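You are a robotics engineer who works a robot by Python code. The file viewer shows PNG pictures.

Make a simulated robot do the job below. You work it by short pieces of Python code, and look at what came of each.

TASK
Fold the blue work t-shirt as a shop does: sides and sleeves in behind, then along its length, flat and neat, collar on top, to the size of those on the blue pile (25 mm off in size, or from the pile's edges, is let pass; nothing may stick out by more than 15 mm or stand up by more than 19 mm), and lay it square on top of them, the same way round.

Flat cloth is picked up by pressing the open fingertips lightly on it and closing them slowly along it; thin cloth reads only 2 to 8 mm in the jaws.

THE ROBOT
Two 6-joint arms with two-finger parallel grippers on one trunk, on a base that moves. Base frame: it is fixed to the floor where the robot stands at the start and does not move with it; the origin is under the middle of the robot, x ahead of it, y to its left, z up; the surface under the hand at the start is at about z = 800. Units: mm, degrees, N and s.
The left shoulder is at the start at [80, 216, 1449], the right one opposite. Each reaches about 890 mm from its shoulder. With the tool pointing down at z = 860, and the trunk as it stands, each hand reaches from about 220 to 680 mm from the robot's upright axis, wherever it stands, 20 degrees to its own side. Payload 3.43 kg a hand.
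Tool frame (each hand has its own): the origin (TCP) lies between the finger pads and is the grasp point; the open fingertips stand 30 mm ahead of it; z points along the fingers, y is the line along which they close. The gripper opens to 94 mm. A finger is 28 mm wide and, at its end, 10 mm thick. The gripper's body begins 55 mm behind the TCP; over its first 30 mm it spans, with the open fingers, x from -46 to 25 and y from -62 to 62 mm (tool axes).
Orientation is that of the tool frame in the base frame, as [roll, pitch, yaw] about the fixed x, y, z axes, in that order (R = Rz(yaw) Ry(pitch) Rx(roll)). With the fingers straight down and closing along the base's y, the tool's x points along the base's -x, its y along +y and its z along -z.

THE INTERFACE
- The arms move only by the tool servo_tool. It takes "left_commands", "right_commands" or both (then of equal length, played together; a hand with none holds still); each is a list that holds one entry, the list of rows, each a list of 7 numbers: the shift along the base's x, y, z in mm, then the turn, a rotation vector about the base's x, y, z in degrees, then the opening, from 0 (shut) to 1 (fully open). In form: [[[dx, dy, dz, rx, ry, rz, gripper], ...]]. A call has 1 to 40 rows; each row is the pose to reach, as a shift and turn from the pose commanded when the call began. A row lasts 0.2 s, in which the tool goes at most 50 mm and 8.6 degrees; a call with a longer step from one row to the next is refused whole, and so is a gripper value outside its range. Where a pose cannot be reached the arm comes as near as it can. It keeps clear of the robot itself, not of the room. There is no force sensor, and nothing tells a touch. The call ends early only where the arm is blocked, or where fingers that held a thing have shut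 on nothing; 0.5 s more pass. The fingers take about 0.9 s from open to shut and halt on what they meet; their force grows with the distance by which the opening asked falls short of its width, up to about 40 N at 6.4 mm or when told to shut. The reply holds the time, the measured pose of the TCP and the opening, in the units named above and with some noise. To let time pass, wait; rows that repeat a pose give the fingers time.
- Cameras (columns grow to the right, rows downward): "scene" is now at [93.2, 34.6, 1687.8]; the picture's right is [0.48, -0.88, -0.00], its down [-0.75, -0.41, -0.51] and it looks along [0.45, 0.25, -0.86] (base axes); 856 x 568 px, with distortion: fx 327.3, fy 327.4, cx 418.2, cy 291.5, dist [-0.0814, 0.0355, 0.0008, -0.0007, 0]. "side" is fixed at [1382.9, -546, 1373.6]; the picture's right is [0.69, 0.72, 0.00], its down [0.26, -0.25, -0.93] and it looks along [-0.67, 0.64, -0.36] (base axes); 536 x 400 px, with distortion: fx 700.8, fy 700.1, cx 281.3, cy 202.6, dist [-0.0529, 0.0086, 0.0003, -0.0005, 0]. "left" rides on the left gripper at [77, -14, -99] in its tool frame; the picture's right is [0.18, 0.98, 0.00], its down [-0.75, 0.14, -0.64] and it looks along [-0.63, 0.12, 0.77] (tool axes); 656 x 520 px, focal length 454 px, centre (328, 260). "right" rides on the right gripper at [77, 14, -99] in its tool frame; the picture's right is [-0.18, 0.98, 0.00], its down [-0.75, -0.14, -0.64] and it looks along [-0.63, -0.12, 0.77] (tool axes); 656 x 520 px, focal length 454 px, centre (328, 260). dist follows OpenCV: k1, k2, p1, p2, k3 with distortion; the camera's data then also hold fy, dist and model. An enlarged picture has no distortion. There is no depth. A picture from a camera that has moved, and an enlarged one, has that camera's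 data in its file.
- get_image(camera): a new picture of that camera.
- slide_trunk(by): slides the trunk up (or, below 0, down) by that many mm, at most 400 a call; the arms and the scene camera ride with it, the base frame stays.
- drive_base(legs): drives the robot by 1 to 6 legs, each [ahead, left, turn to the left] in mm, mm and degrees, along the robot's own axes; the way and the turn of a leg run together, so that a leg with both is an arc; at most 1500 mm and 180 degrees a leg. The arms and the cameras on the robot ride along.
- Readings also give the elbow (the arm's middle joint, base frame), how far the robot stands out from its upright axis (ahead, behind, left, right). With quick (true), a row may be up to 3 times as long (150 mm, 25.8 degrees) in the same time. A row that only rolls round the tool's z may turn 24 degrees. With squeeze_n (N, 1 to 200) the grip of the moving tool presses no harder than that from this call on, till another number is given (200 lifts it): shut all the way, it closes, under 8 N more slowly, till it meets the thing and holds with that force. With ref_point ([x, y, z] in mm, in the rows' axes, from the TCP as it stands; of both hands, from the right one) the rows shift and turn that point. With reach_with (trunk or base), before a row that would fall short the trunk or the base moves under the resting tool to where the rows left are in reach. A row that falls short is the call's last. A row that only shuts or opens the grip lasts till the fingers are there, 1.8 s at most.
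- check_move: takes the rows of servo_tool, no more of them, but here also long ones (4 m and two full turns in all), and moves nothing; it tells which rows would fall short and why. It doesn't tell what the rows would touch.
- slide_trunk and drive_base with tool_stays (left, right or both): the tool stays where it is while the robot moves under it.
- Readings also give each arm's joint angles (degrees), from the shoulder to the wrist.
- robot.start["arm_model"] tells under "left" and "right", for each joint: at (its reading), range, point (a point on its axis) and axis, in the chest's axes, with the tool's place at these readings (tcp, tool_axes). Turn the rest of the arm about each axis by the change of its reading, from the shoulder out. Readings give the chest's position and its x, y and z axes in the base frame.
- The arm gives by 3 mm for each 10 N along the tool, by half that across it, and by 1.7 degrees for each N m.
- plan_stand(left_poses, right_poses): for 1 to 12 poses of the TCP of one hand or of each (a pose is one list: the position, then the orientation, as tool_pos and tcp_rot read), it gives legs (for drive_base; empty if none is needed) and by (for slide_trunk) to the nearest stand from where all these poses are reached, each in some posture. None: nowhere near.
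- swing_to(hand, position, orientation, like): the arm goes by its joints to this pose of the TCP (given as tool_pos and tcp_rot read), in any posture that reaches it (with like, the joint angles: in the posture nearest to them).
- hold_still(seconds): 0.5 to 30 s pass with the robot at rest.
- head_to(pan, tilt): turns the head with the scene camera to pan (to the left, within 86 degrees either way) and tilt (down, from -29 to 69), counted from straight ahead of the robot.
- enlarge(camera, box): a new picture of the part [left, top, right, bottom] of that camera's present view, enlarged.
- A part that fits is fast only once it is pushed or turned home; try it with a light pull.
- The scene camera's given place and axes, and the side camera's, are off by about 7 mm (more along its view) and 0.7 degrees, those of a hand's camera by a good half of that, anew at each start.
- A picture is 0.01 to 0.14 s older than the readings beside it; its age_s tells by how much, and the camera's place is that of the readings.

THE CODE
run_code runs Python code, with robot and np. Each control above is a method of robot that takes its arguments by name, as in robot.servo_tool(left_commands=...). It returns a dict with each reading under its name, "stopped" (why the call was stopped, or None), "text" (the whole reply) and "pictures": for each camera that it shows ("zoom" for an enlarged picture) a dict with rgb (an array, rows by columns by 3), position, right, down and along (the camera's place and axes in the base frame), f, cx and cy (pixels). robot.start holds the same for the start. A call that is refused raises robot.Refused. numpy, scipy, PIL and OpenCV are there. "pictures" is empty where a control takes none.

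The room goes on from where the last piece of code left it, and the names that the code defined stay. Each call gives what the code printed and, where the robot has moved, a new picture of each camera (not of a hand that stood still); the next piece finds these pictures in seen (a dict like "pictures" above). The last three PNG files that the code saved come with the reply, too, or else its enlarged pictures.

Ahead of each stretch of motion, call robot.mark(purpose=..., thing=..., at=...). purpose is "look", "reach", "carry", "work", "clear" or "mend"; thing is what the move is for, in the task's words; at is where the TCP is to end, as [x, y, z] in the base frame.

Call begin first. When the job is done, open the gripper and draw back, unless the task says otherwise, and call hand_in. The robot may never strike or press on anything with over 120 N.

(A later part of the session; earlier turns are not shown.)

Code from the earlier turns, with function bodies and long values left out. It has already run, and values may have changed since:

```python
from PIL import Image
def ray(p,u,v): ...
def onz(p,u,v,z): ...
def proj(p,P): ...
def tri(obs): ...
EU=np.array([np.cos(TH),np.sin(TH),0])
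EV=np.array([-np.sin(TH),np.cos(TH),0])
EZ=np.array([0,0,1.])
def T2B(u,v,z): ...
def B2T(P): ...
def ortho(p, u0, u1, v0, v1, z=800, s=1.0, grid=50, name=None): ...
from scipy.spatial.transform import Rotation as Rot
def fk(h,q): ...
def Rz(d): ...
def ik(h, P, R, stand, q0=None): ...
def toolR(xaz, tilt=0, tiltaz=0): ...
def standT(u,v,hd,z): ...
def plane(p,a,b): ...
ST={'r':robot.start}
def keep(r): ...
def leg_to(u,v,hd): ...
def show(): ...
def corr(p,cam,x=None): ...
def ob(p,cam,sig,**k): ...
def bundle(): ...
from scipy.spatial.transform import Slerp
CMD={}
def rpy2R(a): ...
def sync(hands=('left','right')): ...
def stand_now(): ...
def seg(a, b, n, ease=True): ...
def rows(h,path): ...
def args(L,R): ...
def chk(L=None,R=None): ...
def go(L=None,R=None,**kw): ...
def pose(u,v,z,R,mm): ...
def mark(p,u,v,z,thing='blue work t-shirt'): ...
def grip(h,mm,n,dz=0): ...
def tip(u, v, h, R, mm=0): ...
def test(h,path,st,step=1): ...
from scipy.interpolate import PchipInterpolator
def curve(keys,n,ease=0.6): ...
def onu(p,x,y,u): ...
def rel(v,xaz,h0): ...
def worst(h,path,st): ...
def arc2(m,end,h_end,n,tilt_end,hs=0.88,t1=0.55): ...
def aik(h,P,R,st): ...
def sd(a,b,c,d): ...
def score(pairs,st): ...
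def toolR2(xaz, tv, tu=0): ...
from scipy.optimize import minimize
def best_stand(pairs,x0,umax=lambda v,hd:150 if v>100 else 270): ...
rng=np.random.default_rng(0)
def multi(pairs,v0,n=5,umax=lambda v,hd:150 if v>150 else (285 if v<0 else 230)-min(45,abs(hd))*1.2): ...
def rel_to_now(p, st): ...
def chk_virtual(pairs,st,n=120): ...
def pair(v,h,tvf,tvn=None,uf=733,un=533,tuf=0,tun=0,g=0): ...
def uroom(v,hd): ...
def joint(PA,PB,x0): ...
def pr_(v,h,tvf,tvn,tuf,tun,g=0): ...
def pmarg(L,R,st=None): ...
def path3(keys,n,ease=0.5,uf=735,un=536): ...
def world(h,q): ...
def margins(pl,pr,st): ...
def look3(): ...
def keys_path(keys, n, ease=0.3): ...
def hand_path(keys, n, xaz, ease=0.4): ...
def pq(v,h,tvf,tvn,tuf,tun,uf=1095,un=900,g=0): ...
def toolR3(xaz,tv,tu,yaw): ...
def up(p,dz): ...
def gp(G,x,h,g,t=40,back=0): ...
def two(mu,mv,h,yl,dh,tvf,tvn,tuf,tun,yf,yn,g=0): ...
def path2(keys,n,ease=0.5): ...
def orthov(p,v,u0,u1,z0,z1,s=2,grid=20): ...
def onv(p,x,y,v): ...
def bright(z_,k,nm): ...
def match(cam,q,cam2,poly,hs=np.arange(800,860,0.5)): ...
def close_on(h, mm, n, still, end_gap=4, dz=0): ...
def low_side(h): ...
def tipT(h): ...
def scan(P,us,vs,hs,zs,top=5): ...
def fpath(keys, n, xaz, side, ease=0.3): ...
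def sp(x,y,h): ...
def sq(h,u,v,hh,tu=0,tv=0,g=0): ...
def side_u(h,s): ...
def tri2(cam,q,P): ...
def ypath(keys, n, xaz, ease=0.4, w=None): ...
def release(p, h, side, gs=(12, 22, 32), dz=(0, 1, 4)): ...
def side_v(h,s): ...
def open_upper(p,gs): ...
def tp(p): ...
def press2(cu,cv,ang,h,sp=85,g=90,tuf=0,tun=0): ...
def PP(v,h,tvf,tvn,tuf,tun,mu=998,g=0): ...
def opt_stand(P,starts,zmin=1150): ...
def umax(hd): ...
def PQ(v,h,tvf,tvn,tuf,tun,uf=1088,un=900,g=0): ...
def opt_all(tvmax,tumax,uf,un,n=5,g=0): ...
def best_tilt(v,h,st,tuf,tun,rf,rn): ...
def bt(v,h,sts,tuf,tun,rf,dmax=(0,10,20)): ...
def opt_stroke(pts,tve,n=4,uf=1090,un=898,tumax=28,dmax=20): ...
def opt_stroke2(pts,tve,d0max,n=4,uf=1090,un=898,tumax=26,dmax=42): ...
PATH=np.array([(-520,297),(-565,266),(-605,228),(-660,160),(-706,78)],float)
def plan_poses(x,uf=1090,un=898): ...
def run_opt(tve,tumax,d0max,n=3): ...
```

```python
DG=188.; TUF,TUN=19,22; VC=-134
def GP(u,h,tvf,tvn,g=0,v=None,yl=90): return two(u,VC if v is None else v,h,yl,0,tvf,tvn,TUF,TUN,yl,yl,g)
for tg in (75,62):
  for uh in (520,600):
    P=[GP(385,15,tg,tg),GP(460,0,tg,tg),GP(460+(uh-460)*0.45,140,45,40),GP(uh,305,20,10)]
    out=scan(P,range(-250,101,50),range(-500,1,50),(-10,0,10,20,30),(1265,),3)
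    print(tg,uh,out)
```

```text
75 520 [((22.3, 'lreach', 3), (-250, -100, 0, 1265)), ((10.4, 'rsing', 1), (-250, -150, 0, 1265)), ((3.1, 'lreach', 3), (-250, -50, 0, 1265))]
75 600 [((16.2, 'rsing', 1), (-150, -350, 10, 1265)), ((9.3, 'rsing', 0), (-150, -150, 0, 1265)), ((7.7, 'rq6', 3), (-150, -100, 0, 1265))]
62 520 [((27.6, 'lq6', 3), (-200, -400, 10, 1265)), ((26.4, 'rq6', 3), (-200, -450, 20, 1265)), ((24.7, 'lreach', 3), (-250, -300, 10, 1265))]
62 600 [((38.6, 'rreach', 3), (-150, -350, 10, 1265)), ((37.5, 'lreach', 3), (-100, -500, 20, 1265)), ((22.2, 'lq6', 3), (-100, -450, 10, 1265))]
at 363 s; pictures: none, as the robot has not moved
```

```python
for tg in (80,72):
  for uh in (560,640):
    P=[GP(375,10,tg,tg),GP(460,0,tg,tg),GP(460+(uh-460)*0.25,70,tg-14,tg-16),GP(460+(uh-460)*0.55,170,43,38),GP(uh,305,20,10)]
    out=scan(P,range(-250,51,50),range(-650,51,50),(-10,0,10,20,30),(1265,1340),3)
    print(tg,uh,out)
zs=robot.enlarge(camera='side',box=[85,280,185,355])['pictures']['zoom']; bright(zs,1.6,'a.png')
zc=robot.enlarge(camera='scene',box=[420,320,520,395])['pictures']['zoom']; bright(zc,1.6,'b.png')
```

```text
80 560 [((21.3, 'lreach', 1), (-200, -100, 0, 1340)), ((13.2, 'rq7', 1), (-200, -100, 0, 1265)), ((11.2, 'lsing', 0), (-150, -350, 10, 1340))]
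80 640 [((18.8, 'lin', 0), (-100, -100, 0, 1340)), ((15.2, 'lq6', 4), (-100, -50, -10, 1340)), ((13.4, 'lsing', 0), (-100, -350, 20, 1340))]
72 560 [((22.5, 'lq6', 4), (-200, -150, 0, 1265)), ((17.3, 'rq6', 4), (-200, -100, 0, 1265)), ((16.5, 'lsing', 1), (-150, -400, 10, 1265))]
72 640 [((29.9, 'lsing', 0), (-100, -350, 10, 1265)), ((14.0, 'lreach', 4), (-100, -400, 20, 1265)), ((12.4, 'rq6', 4), (-100, -300, 10, 1265))]
at 363 s; pictures: a.png, b.png
```

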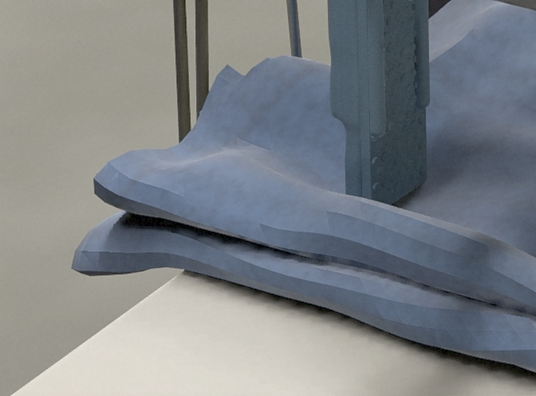

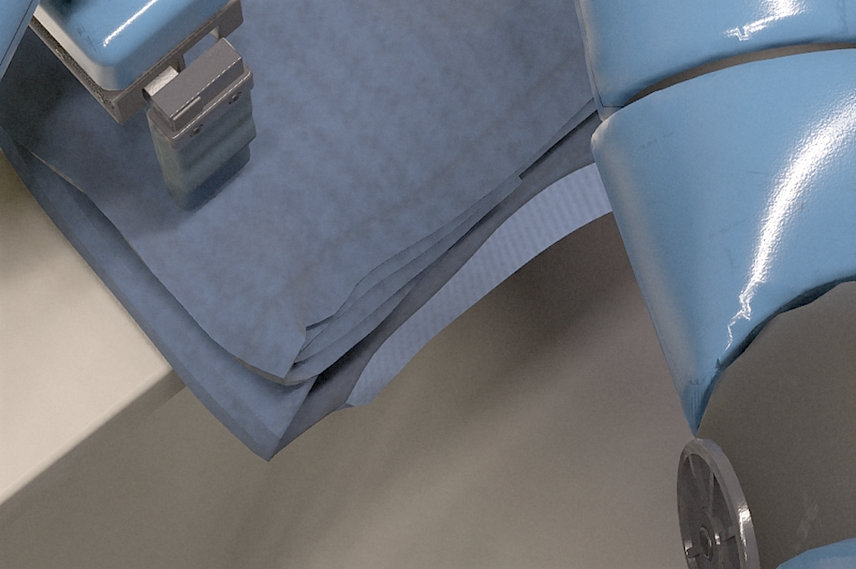

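```python
S1=standT(-100,-350,10,ST['r']['chest position'][2])
P=GP(372,110,70,70,94); pl=rel_to_now(P[0],S1); pr=rel_to_now(P[1],S1); print(B2T(pl[0]).round(),B2T(pr[0]).round())
def shift(p,du=0,dv=0,dz=0,g=None): return [p[0]+du*EU+dv*EV+dz*EZ,p[1],p[2] if g is None else g/94]
def blend(keys,n,w=None,ease=0.4):
    w=np.arange(len(keys),dtype=float) if w is None else np.array(w,float); w=w/w[-1]
    fp=PchipInterpolator(w,np.array([np.r_[k[0],k[2]] for k in keys])); s=Slerp(w,Rot.from_matrix([k[1] for k in keys]))
    t=np.arange(1,n+1)/n; t=np.clip((1-ease)*t+ease*(0.5-0.5*np.cos(np.pi*t)),0,1)
    return [[x[:3],m,float(np.clip(x[3],0,1))] for x,m in zip(fp(t),s(t).as_matrix())]
l0=shift(CMD['left'],-4); r0=shift(CMD['right'],-4)
L=[l0,shift(l0,0,0,8),shift(l0,0,0,25)]; R=[r0,shift(r0,0,0,8),shift(r0,0,0,25)]
def midp(a,b,s,dz): 
    m=seg(a,b,100,False)[int(s*100)-1]; return shift(m,0,0,dz)
L+=blend([L[-1],midp(L[-1],pl,0.3,35),pl],13,[0,0.3,1],0.3); R+=blend([R[-1],midp(R[-1],pr,0.3,35),pr],13,[0,0.3,1],0.3)
print([score([p],stand_now())[:2] for p in list(zip(L,R))[::2]]); t=robot.check_move(**args(L,R))['text']; print(t)
```

```text
[664.  38. 921.] [497. -51. 921.]
[(34.6, 'lq6'), (17.3, 'lq6'), (14.8, 'lq6'), (29.6, 'lq6'), (61.3, 'arms'), (64.1, 'arms'), (64.5, 'relz'), (64.4, 'rin')]
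every row is in reach
at 363 s; pictures: scene, side
```

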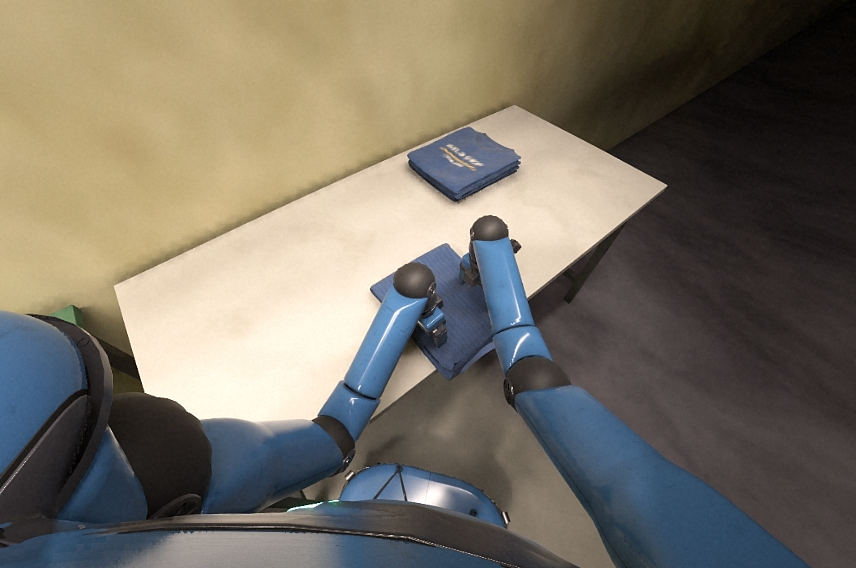

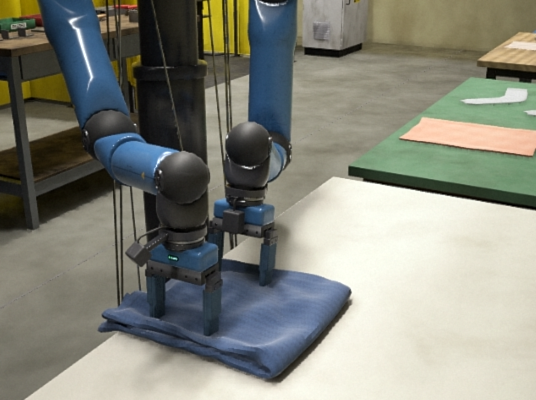

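```python
S_=corr(seen['side'],'side'); print('bench legs',B2T(onz(S_,33,228,0)).round(),B2T(onz(S_,189,156,0)).round())
print({k:v for k,v in ST['r'].items() if 'stand' in k})
low=min(min(tp(p)[2]-(p[2]*47+10)*abs(p[1][2,1]) for p in X[4:]) for X in (L,R)); print('lowest finger',low)
mark('reach',345,-230,820)
r=go(L,R)
r=keep(robot.drive_base(legs=[leg_to(-100,-350,10)])); sync(); show(); print(tipT('left').round(),tipT('right').round())
```

```text
bench legs [-1441.  1320.     0.] [-1429.  2698.     0.]
{'stands out': [700.0, 380.0, 360.0, 360.0]}
lowest finger 53.6845479050836
left err [-0.4  2.9  0.3] 0.4 open 92.4
right err [-0.1  0.7  0.9] 0.3 open 94.1
t 371.4 stand [-100.3 -344.2] 9.8 chest z 1289.6 head [14.0, 56.0]
left [342.5 -45.8 921.8] [108.7, -6.4, 128.0] open 92.4 q [-8.1, -21.3, 0.0, 126.6, -28.9, -38.6, -67.2] elbow [-156. -121.  939.]
right [ 343.8 -235.5  921.7] [-108.4, 7.4, -49.6] open 94.1 q [-47.4, -11.7, 0.0, 118.9, -45.2, -48.9, -36.7] elbow [  -7. -574.  927.]
[369. -36. 111.] [ 370. -224.  111.]
at 371 s; pictures: scene, right, left, side
```

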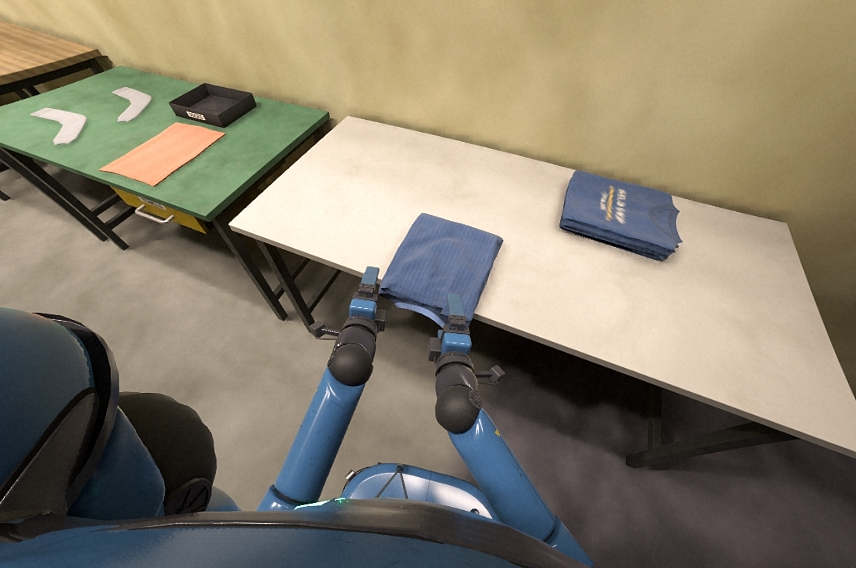

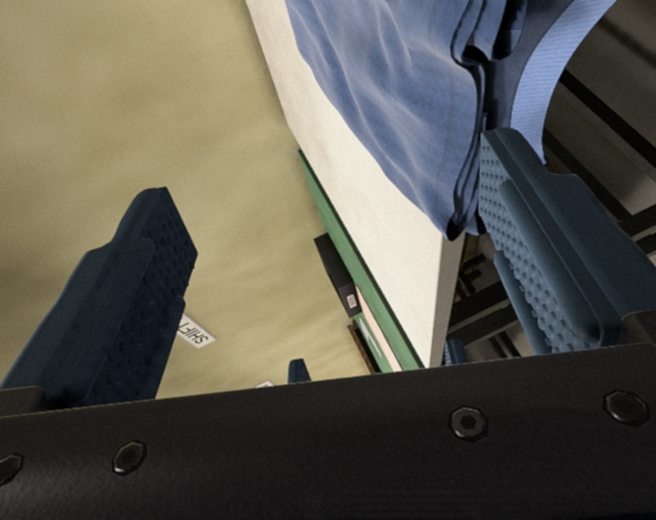

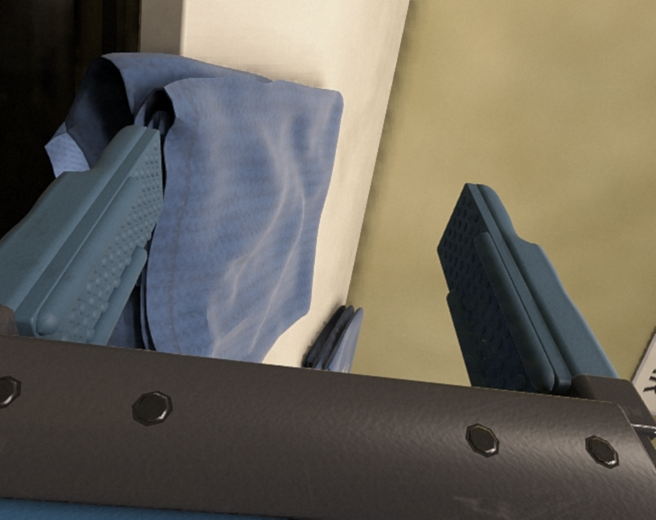

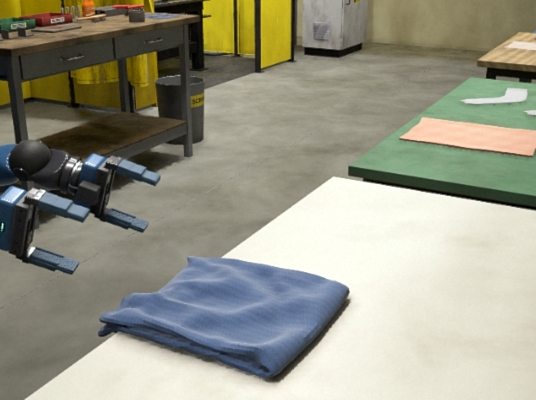

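```python
zc=robot.enlarge(camera='scene',box=[365,200,515,335])['pictures']['zoom']; ZC=corr(zc,'scene')
im=ortho(ZC,380,780,-310,40,z=815,s=2.2,grid=20); Image.fromarray(im).save('a.png')
P=GP(372,-12,72,72,94)
L=seg(CMD['left'],P[0],7); R=seg(CMD['right'],P[1],7)
print(pmarg(L,R)); t=robot.check_move(**args(L,R))['text']; print(t)
mark('reach',345,-238,798)
if 'every row' in t: r=go(L,R)
zl=robot.enlarge(camera='left',box=[100,0,560,365])['pictures']['zoom']; bright(zl,1.8,'b.png')
zr=robot.enlarge(camera='right',box=[100,0,560,365])['pictures']['zoom']; bright(zr,1.8,'c.png')
```

```text
(17.7, 'lsing', 6)
every row is in reach
left err [ 0.2  0.4 -0.1] 0.3 open 92.4
right err [-0.3  0.9 -0.6] 0.3 open 94.1
at 373 s; pictures: scene, right, left, side, a.png, b.png, c.png
```

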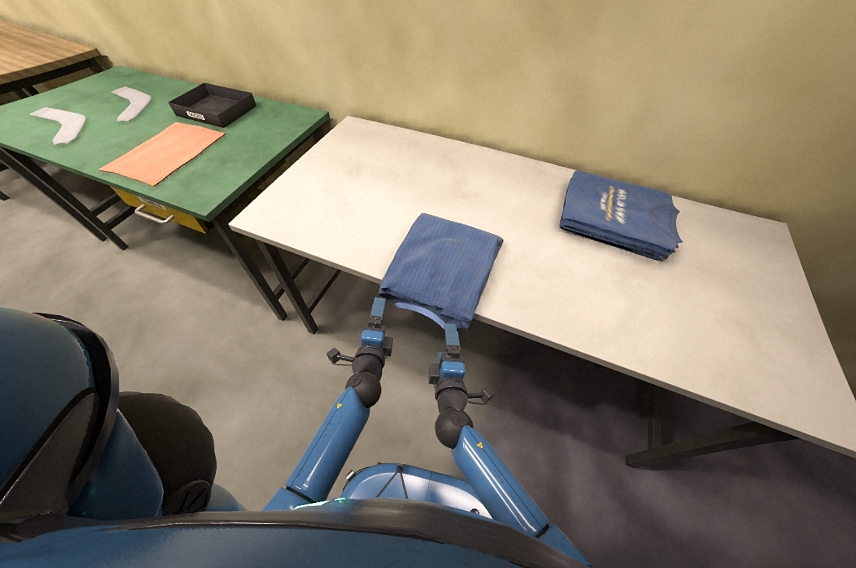

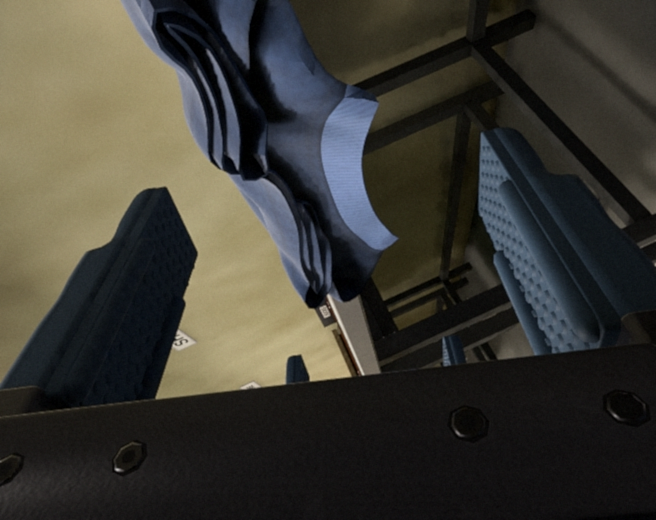

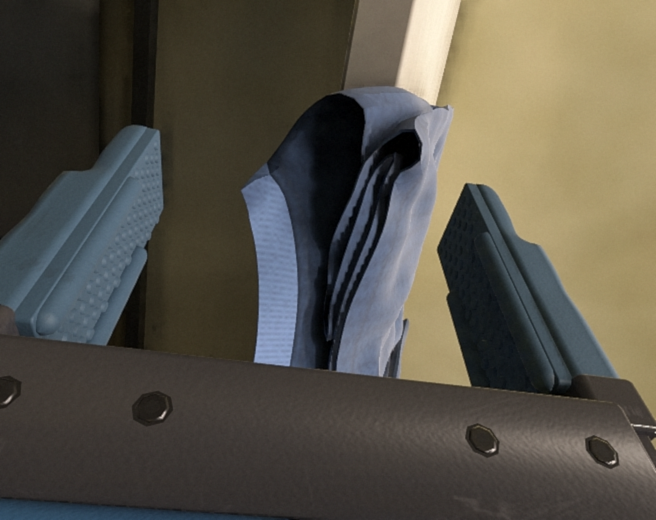

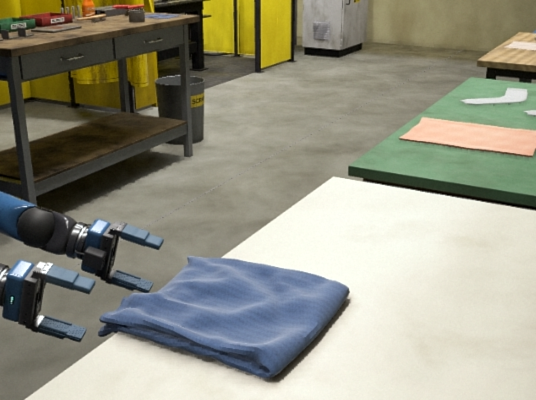

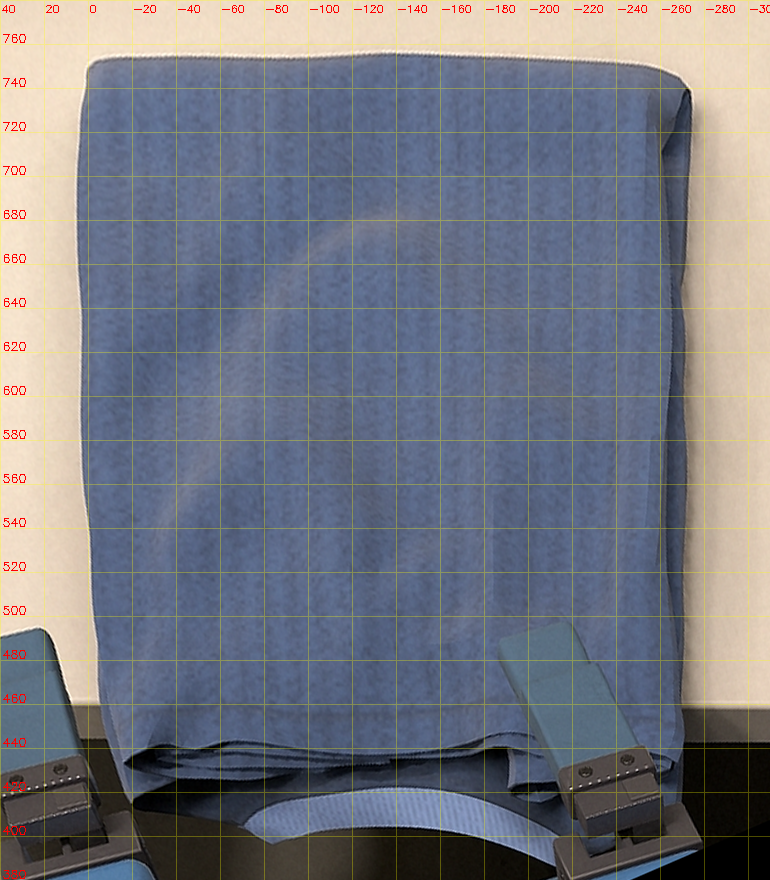

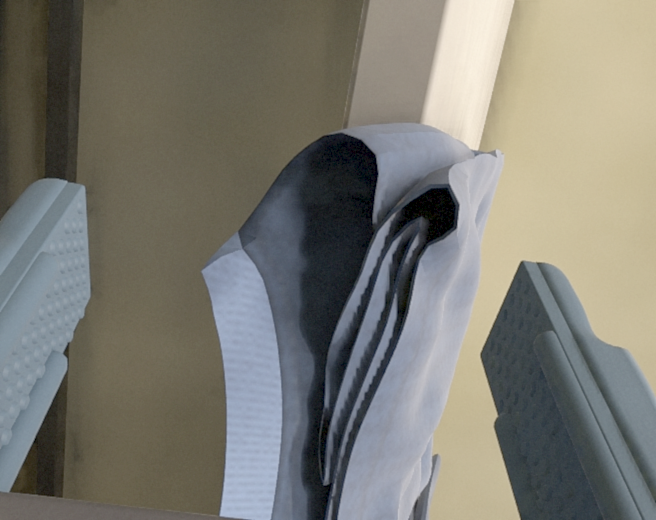

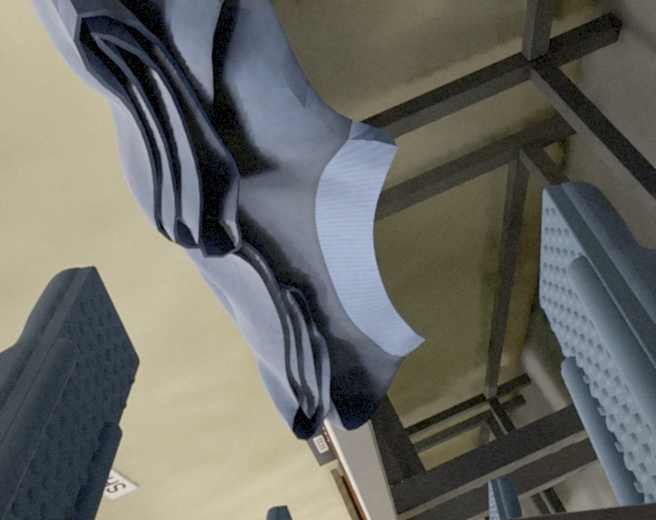

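```python
ZL=corr(zl,'left'); ZR=corr(zr,'right'); sc=corr(seen['scene'],'scene'); S_=corr(seen['side'],'side')
def T3(obs): 
    P,e=tri(obs); q=B2T(P); return (round(q[0]),round(q[1]),round(q[2]-801)),e
def scp(u,v,z=815): return (ZC,*proj(ZC,T2B(u,v,z)))
print('left neck',T3([(ZL,202,271),(ZR,424,340),scp(397,-84)]))
print('left neck base',T3([(ZL,240,236),(ZR,403,357),scp(405,-71)]))
print('left shoulder',T3([(ZL,335,133),(ZR,350,430),scp(411,-20)]))
print('left hem corner',T3([(ZL,448,168),(ZR,305,439),scp(433,-16)]))
zc=robot.enlarge(camera='scene',box=[370,280,490,345])['pictures']['zoom']; bright(zc,1.5,'a.png'); ZC2=corr(zc,'scene')
for u in (464,466,468):
    print(u,'edge top',onu(ZL,430,60,u).round(),'bottom',onu(ZL,355,60,u).round())
print(B2T(onz(ZL,430,60,801)).round(),B2T(onz(ZR,340,470,801)).round(),[B2T(onz(sc,*q,801)).round() for q in ((360,274),(490,320))])
zs=robot.enlarge(camera='side',box=[55,265,175,355])['pictures']['zoom']; bright(zs,1.6,'b.png'); ZS=corr(zs,'side')
```

```text
left neck ((436, -60, -62), [0.5, 2.2, 2.2])
left neck base ((439, -48, -52), [0.9, 2.5, 2.9])
left shoulder ((427, -8, -16), [5.4, 4.7, 1.0])
left hem corner ((433, -14, 13), [1.4, 1.3, 2.0])
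464 edge top [464.  18. 798.] bottom [464.  15. 773.]
466 edge top [466.  19. 797.] bottom [466.  15. 772.]
468 edge top [468.  19. 797.] bottom [468.  15. 772.]
[436.  15. 801.] [ 307. -276.  801.] [array([463.,  67., 801.]), array([ 464., -313.,  801.])]
at 373 s; pictures: a.png, b.png
```

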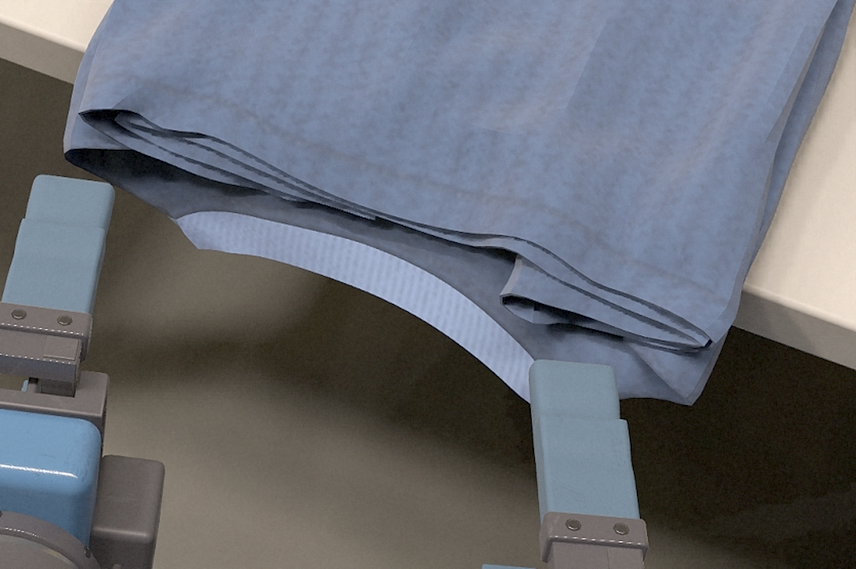

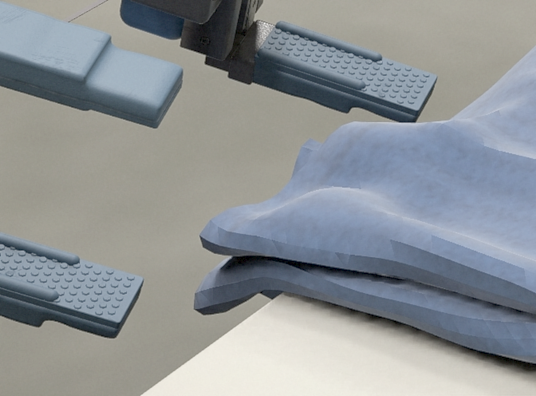

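```python
show()
st=stand_now()
def qq(P,st): return [aik(h,p[0],p[1],st)[0].round() for h,p in (('left',P[0]),('right',P[1]))]
for tg in (72,78,84,90,95):
    for u,h in ((390,-15),(500,-18),(460,35)):
        P=GP(u,h,tg,tg,94); print(tg,u,h,score([P],st)[:2],qq(P,st))
print('right neck',T3([(ZR,396,146),(ZC2,535,407)]),'right neck base',T3([(ZR,352,122),(ZC2,545,380)]))
print('right sh',T3([(ZS,197,305),(ZC2,693,403)]),'right hem corner',T3([(ZS,202,238),(ZC2,712,345),(ZR,78,20)]))
```

```text
t 373.3 stand [-100.3 -343.6] 9.8 chest z 1289.6 head [14.0, 56.0]
left [345.2 -49.4 797.7] [106.9, -6.0, 128.1] open 92.4 q [-9.4, -20.1, 0.0, 102.4, -62.7, -21.2, -29.3] elbow [-149. -118.  937.]
right [ 345.2 -238.3  797. ] [-106.7, 6.9, -49.0] open 94.1 q [-46.8, -11.9, 0.0, 95.6, -69.8, -34.2, -6.2] elbow [  -8. -575.  928.]
72 390 -15 (19.2, 'lsing') [array([-10., -17., 100.,  62., -21.,  30.]), array([-43., -10.,  94., -69., -31.,  -8.])]
72 500 -18 (9.2, 'rsing') [array([-10.,   0.,  83.,  61., -22.,  31.]), array([-29.,   2.,  80., -58., -18., -21.])]
72 460 35 (38.4, 'lsing') [array([-10.,  -8., 100.,  44., -28.,  50.]), array([-34.,  -4.,  97., -46., -28., -35.])]
78 390 -15 (11.3, 'lsing') [array([-10., -17.,  95.,  89., -19.,   1.]), array([-44., -10.,  89., -86., -31.,   7.])]
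78 500 -18 (5.6, 'rsing') [array([-10.,   0.,  79.,  88., -19.,   2.]), array([-30.,   2.,  76., -90., -17.,   8.])]
78 460 35 (19.8, 'lsing') [array([-10.,  -8.,  97.,  61., -22.,  31.]), array([-34.,  -5.,  93., -65., -24., -18.])]
84 390 -15 (18.4, 'lsing') [array([-10., -16.,  90., 117., -21., -28.]), array([ -45.,   -9.,   84., -103.,  -33.,   21.])]
84 500 -18 (16.6, 'rsing') [array([-10.,   1.,  73., 116., -21., -28.]), array([ -30.,    3.,   71., -119.,  -21.,   35.])]
84 460 35 (11.5, 'lsing') [array([-10.,  -8.,  93.,  88., -19.,   2.]), array([-35.,  -4.,  89., -89., -22.,   3.])]
90 390 -15 (36.8, 'lsing') [array([-10., -15.,  85., 135., -27., -49.]), array([ -45.,   -8.,   78., -117.,  -38.,   33.])]
90 500 -18 (37.7, 'rsing') [array([-10.,   3.,  67., 136., -28., -49.]), array([ -30.,    5.,   64., -138.,  -28.,   51.])]
90 460 35 (18.2, 'lsing') [array([-10.,  -7.,  88., 116., -21., -28.]), array([ -35.,   -4.,   84., -112.,  -25.,   24.])]
95 390 -15 (56.8, 'lsing') [array([-10., -13.,  79., 145., -34., -60.]), array([ -45.,   -6.,   73., -127.,  -42.,   40.])]
95 500 -18 (48.4, 'rreach') [array([-10.,   5.,  60., 146., -35., -61.]), array([ -30.,    7.,   57., -148.,  -35.,   59.])]
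95 460 35 (33.0, 'lsing') [array([-10.,  -6.,  83., 133., -26., -46.]), array([ -35.,   -2.,   79., -127.,  -29.,   37.])]
right neck ((418, -209, -52), [1.4, 1.4]) right neck base ((428, -211, -44), [1.2, 1.2])
right sh ((426, -266, -17), [0.9, 0.9]) right hem corner ((433, -267, 13), [0.3, 0.4, 0.3])
at 373 s; pictures: none, as the robot has not moved
```

```python
def lowtip(hand,u,v,h,tilt,g):
    Rm=toolR3(0 if hand=='left' else 180,tilt,TUF if hand=='left' else TUN,90); p=tip(u,v,h,Rm,g)
    y=Rm[:,1]*np.sign(Rm[2,1]); p[0]=p[0]+y*max(g,6)/2; return p
def lowT(hand):
    p=CMD[hand]; y=p[1][:,1]*np.sign(p[1][2,1]); q=B2T(p[0]+30*p[1][:,2]-y*max(p[2]*47,3)); return np.array([q[0],q[1],q[2]-801])
def lowpath(hand,keys,w,n,ease=0.3):
    f=PchipInterpolator(np.array(w,float)/w[-1],np.array(keys,float)); t=np.arange(1,n+1)/n; t=np.clip((1-ease)*t+ease*(0.5-0.5*np.cos(np.pi*t)),0,1)
    return [lowtip(hand,*k) for k in f(t)]
a=lowT('left'); b=lowT('right'); print(a.round(),b.round())
w=[0,5,8,11.5,15]
L=lowpath('left',[(*a,72,94),(385,-48,-64,84,94),(415,-50,-67,90,94),(462,-46,-66,92,94),(503,-42,-64,93,94)],w,18)
R=lowpath('right',[(*b,72,94),(380,-236,-54,84,94),(405,-238,-52,89,94),(445,-234,-50,90,94),(480,-230,-48,90,94)],w,18)
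print(pmarg(L,R)); t=robot.check_move(**args(L,R))['text']; print(t)
mark('reach',452,-241,800)
if 'every row' in t: r=go(L,R)
zl=robot.enlarge(camera='left',box=[100,0,560,365])['pictures']['zoom']; bright(zl,1.8,'b.png')
zr=robot.enlarge(camera='right',box=[100,0,560,365])['pictures']['zoom']; bright(zr,1.8,'c.png')
zs=robot.enlarge(camera='side',box=[45,230,245,380])['pictures']['zoom']; bright(zs,1.6,'a.png')
```

```text
[357. -40. -57.] [ 357. -228.  -57.]
(14.5, 'lsing', 2)
every row is in reach
left err [ 0.4  1.2 -0.4] 0.1 open 92.4
right err [-0.6  0.5 -0.7] 0.4 open 94.1
at 378 s; pictures: scene, right, left, side, b.png, c.png, a.png
```

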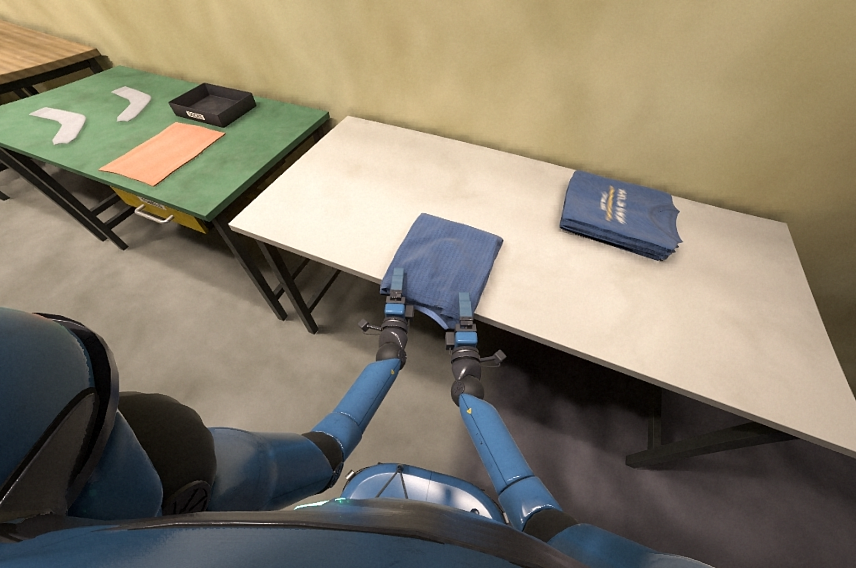

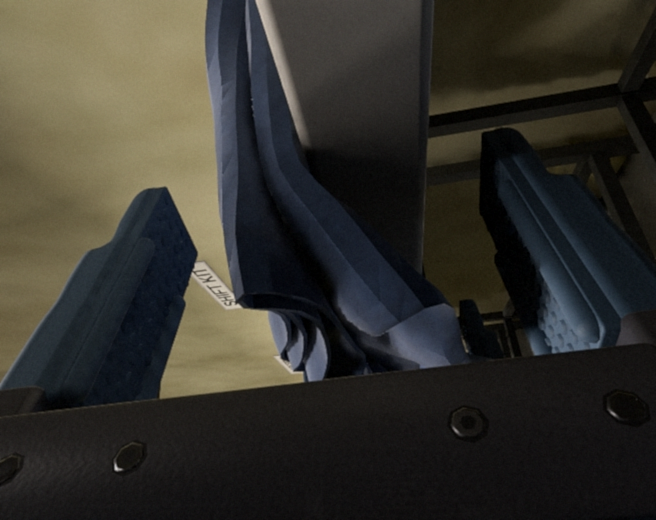

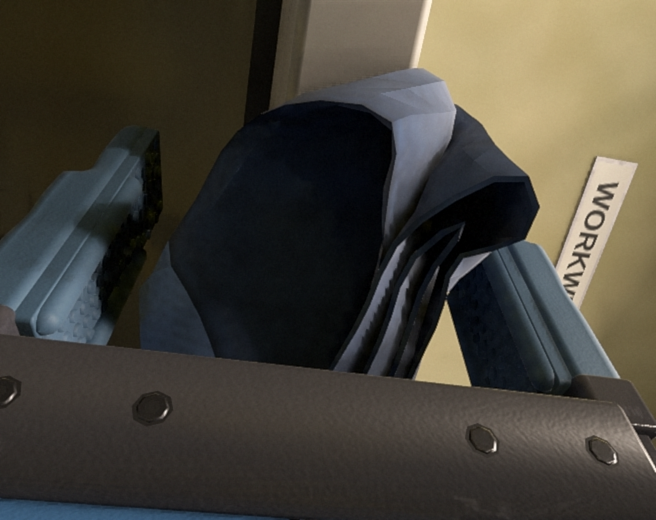

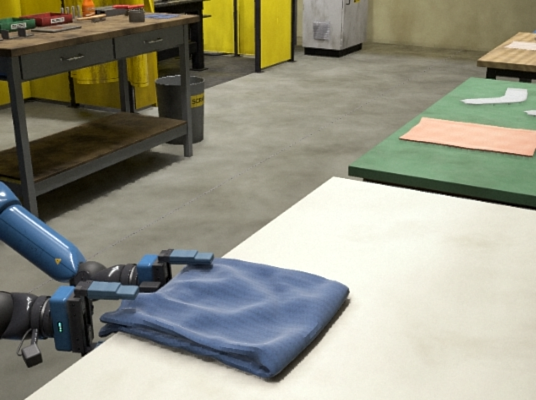

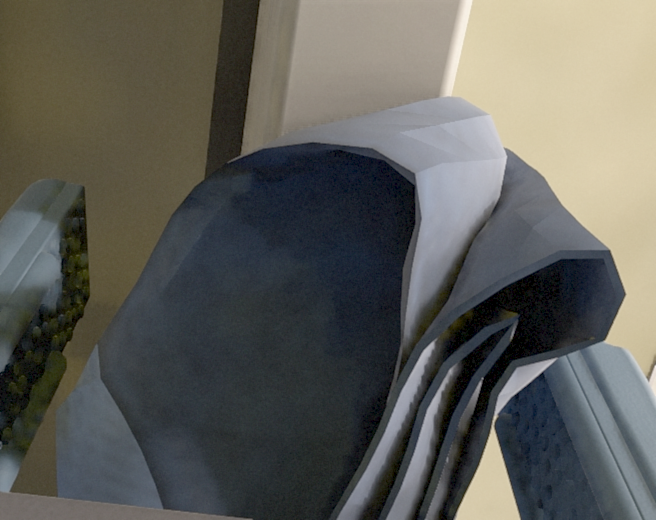

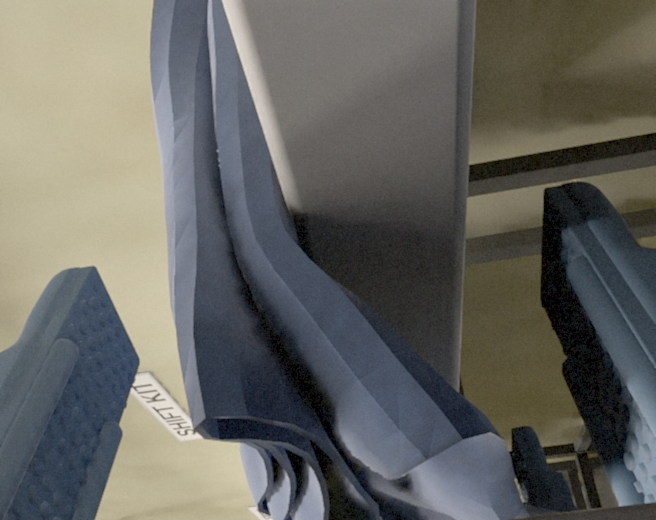

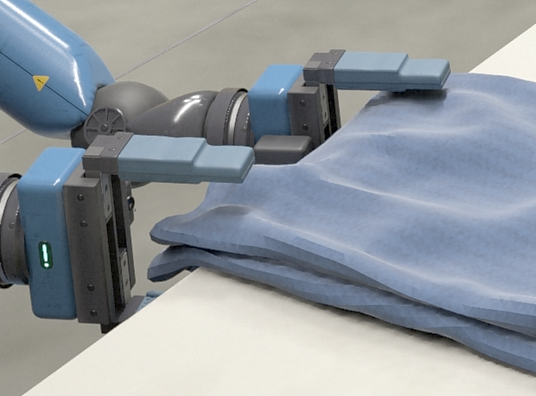

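```python
w=[0,1,2.5,4.3,5.5,7,8.5]
L=lowpath('left',[(503,-42,-64,93,94),(499,-42,-57,93,94),(485,-42,-48,92,94),(466,-42,-37,91,94),(456,-42,-29,90,94),(454.5,-42,-14,89,94),(455,-42,-0.5,88,94)],w,13)
R=lowpath('right',[(480,-230,-48,90,94),(479,-230,-44,90,94),(474,-230,-39,90,94),(462,-230,-34,90,94),(455,-230,-27,90,94),(454.5,-230,-13,89,94),(455,-230,-0.5,88,94)],w,13)
print(pmarg(L,R)); t=robot.check_move(**args(L,R))['text']; print(t)
mark('reach',427,-241,848)
if 'every row' in t: r=go(L,R)
zl=robot.enlarge(camera='left',box=[0,40,420,375])['pictures']['zoom']; bright(zl,1.8,'b.png')
zr=robot.enlarge(camera='right',box=[236,40,656,375])['pictures']['zoom']; bright(zr,1.8,'c.png')
zc=robot.enlarge(camera='scene',box=[360,255,500,355])['pictures']['zoom']; bright(zc,1.4,'a.png')
```

```text
(13.9, 'lsing', 12)
every row is in reach
left err [-0.4  1.1 -0.5] 0.1 open 92.4
right err [-0.8  1.2 -0.1] 0.2 open 94.1
at 382 s; pictures: scene, right, left, side, b.png, c.png, a.png
```

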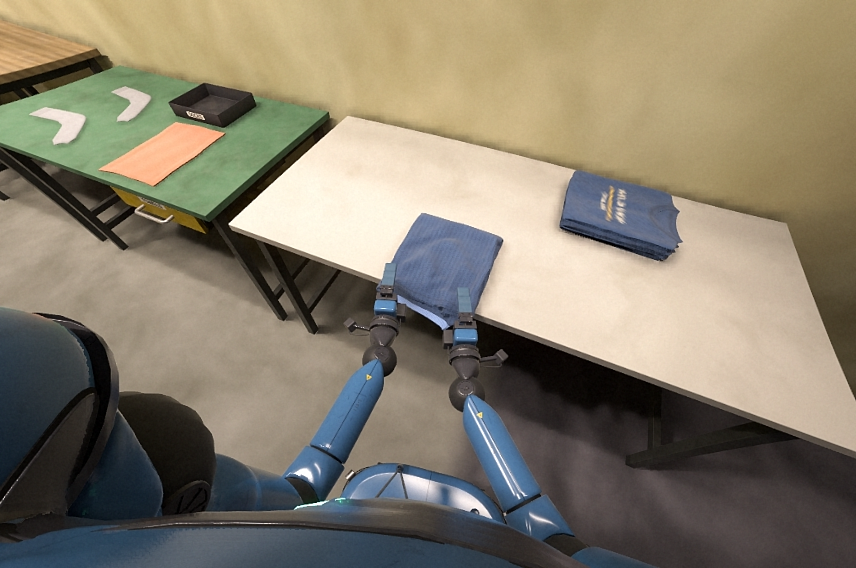

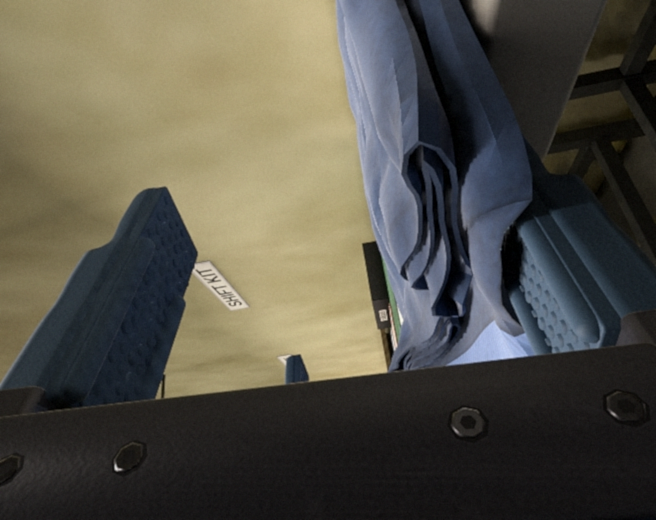

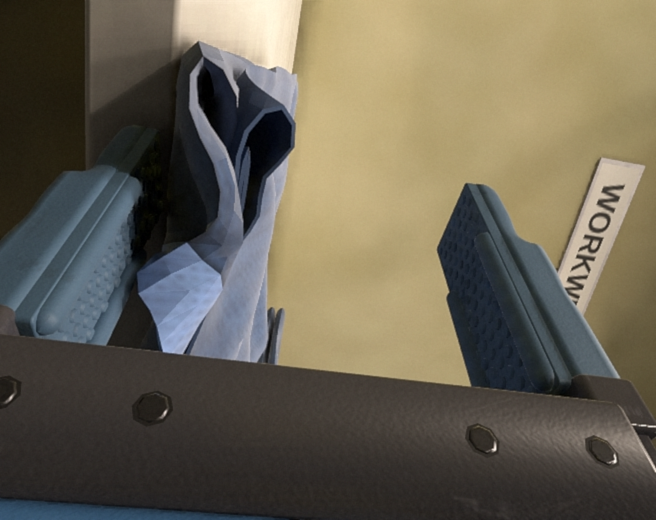

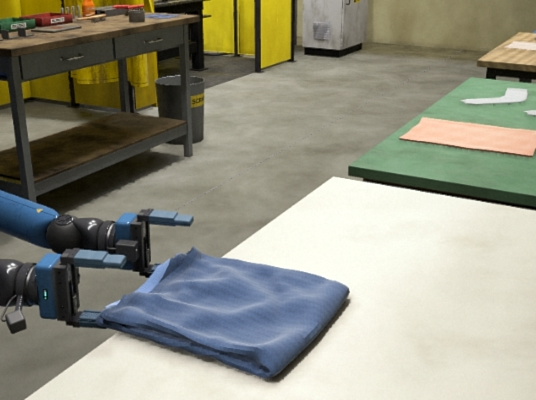

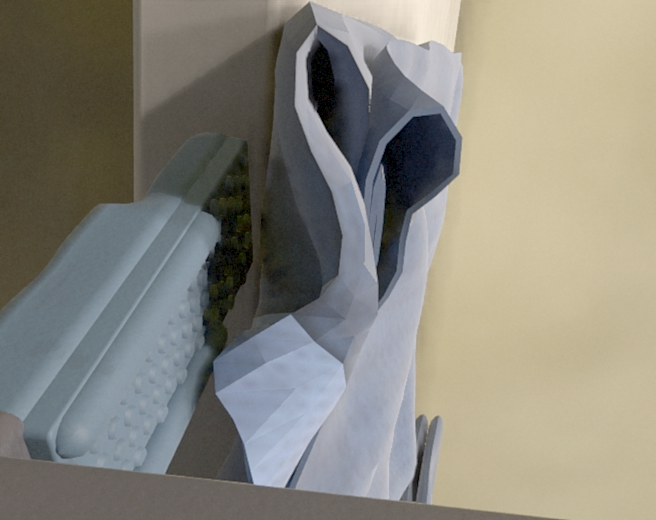

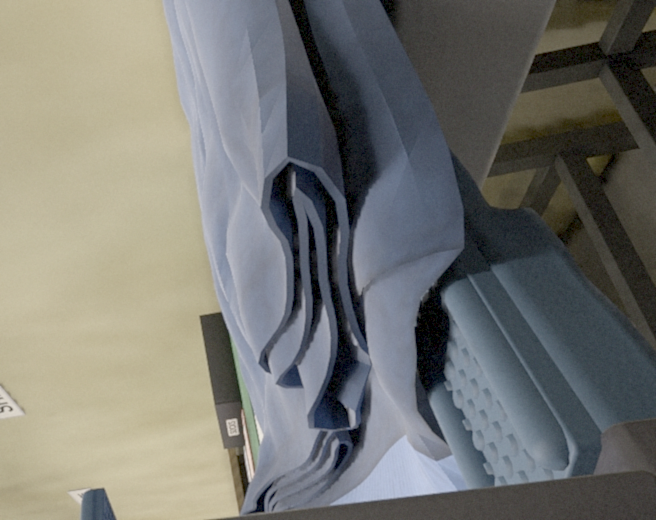

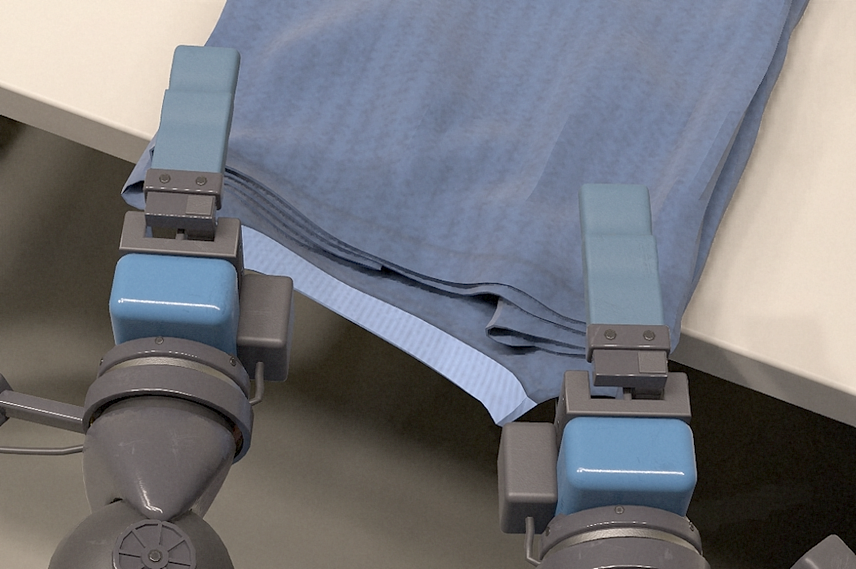

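```python
ZL=corr(zl,'left'); ZR=corr(zr,'right')
for nm,q in (('tip',(215,365)),('rib base',(290,316)),('rib inner',(344,372)),('shoulder',(338,290))):
    print(nm,[ (onv(ZL,*q,v)-[0,0,801]).round() for v in (-45,-55,-65)])
for nm,q in (('sh corner',(312,25)),('hem loop',(440,112)),('hem top',(412,210)),('hem inner',(380,290))):
    print(nm,[ (onv(ZL,*q,v)-[0,0,801]).round() for v in (-8,-20,-40)])
for nm,q in (('R sh corner',(462,248)),('R hem corner',(290,160)),('R hem top',(290,300)),('R sh edge',(415,400))):
    print(nm,[ (onv(ZR,*q,v)-[0,0,801]).round() for v in (-266,-245,-225)])
```

```text
tip [array([383., -45.,  17.]), array([404., -55.,  10.]), array([425., -65.,   3.])]
rib base [array([402., -45.,  21.]), array([428., -55.,  15.]), array([454., -65.,   9.])]
rib inner [array([386., -45.,  31.]), array([408., -55.,  28.]), array([430., -65.,  25.])]
shoulder [array([416., -45.,  25.]), array([446., -55.,  20.]), array([476., -65.,  15.])]
sh corner [array([396.,  -8.,  22.]), array([-318.,  -20.,  186.]), array([-1506.,   -40.,   460.])]
hem loop [array([285.,  -8.,  44.]), array([485., -20.,  33.]), array([819., -40.,  15.])]
hem top [array([302.,  -8.,  43.]), array([363., -20.,  38.]), array([464., -40.,  31.])]
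hem inner [array([305.,  -8.,  43.]), array([342., -20.,  39.]), array([404., -40.,  32.])]
R sh corner [array([ 416., -266.,   -1.]), array([ 429., -245.,   -9.]), array([ 441., -225.,  -17.])]
R hem corner [array([ 436., -266.,   18.]), array([ 454., -245.,   14.]), array([ 472., -225.,   10.])]
R hem top [array([ 413., -266.,   23.]), array([ 425., -245.,   20.]), array([ 436., -225.,   18.])]
R sh edge [array([ 396., -266.,   11.]), array([ 404., -245.,    5.]), array([ 411., -225.,    0.])]
at 382 s; pictures: none, as the robot has not moved
```

```python
gs=[86,76,66,56,46,37,29,22,16,11,6,0,0,0]
L=[lowtip('left',455+min(2,i*0.25),-42,-0.5,88,g) for i,g in enumerate(gs)]; R=[lowtip('right',455+min(2,i*0.25),-230,-0.5,88,g) for i,g in enumerate(gs)]
print(pmarg(L,R)); t=robot.check_move(**args(L,R))['text']; print(t)
mark('reach',429,-241,805)
if 'every row' in t: r=go(L,R,squeeze_n=32)
zl=robot.enlarge(camera='left',box=[130,20,530,375])['pictures']['zoom']; bright(zl,1.8,'b.png')
zr=robot.enlarge(camera='right',box=[130,20,530,375])['pictures']['zoom']; bright(zr,1.8,'c.png')
zc=robot.enlarge(camera='scene',box=[360,265,500,355])['pictures']['zoom']; bright(zc,1.4,'a.png')
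```

```text
(14.3, 'lsing', 0)
every row is in reach
left err [-0.1  1.1  0.7] 0.2 open 8.1
right err [-0.7  1.2 -0.2] 0.4 open 9.5
at 386 s; pictures: scene, right, left, side, b.png, c.png, a.png
```

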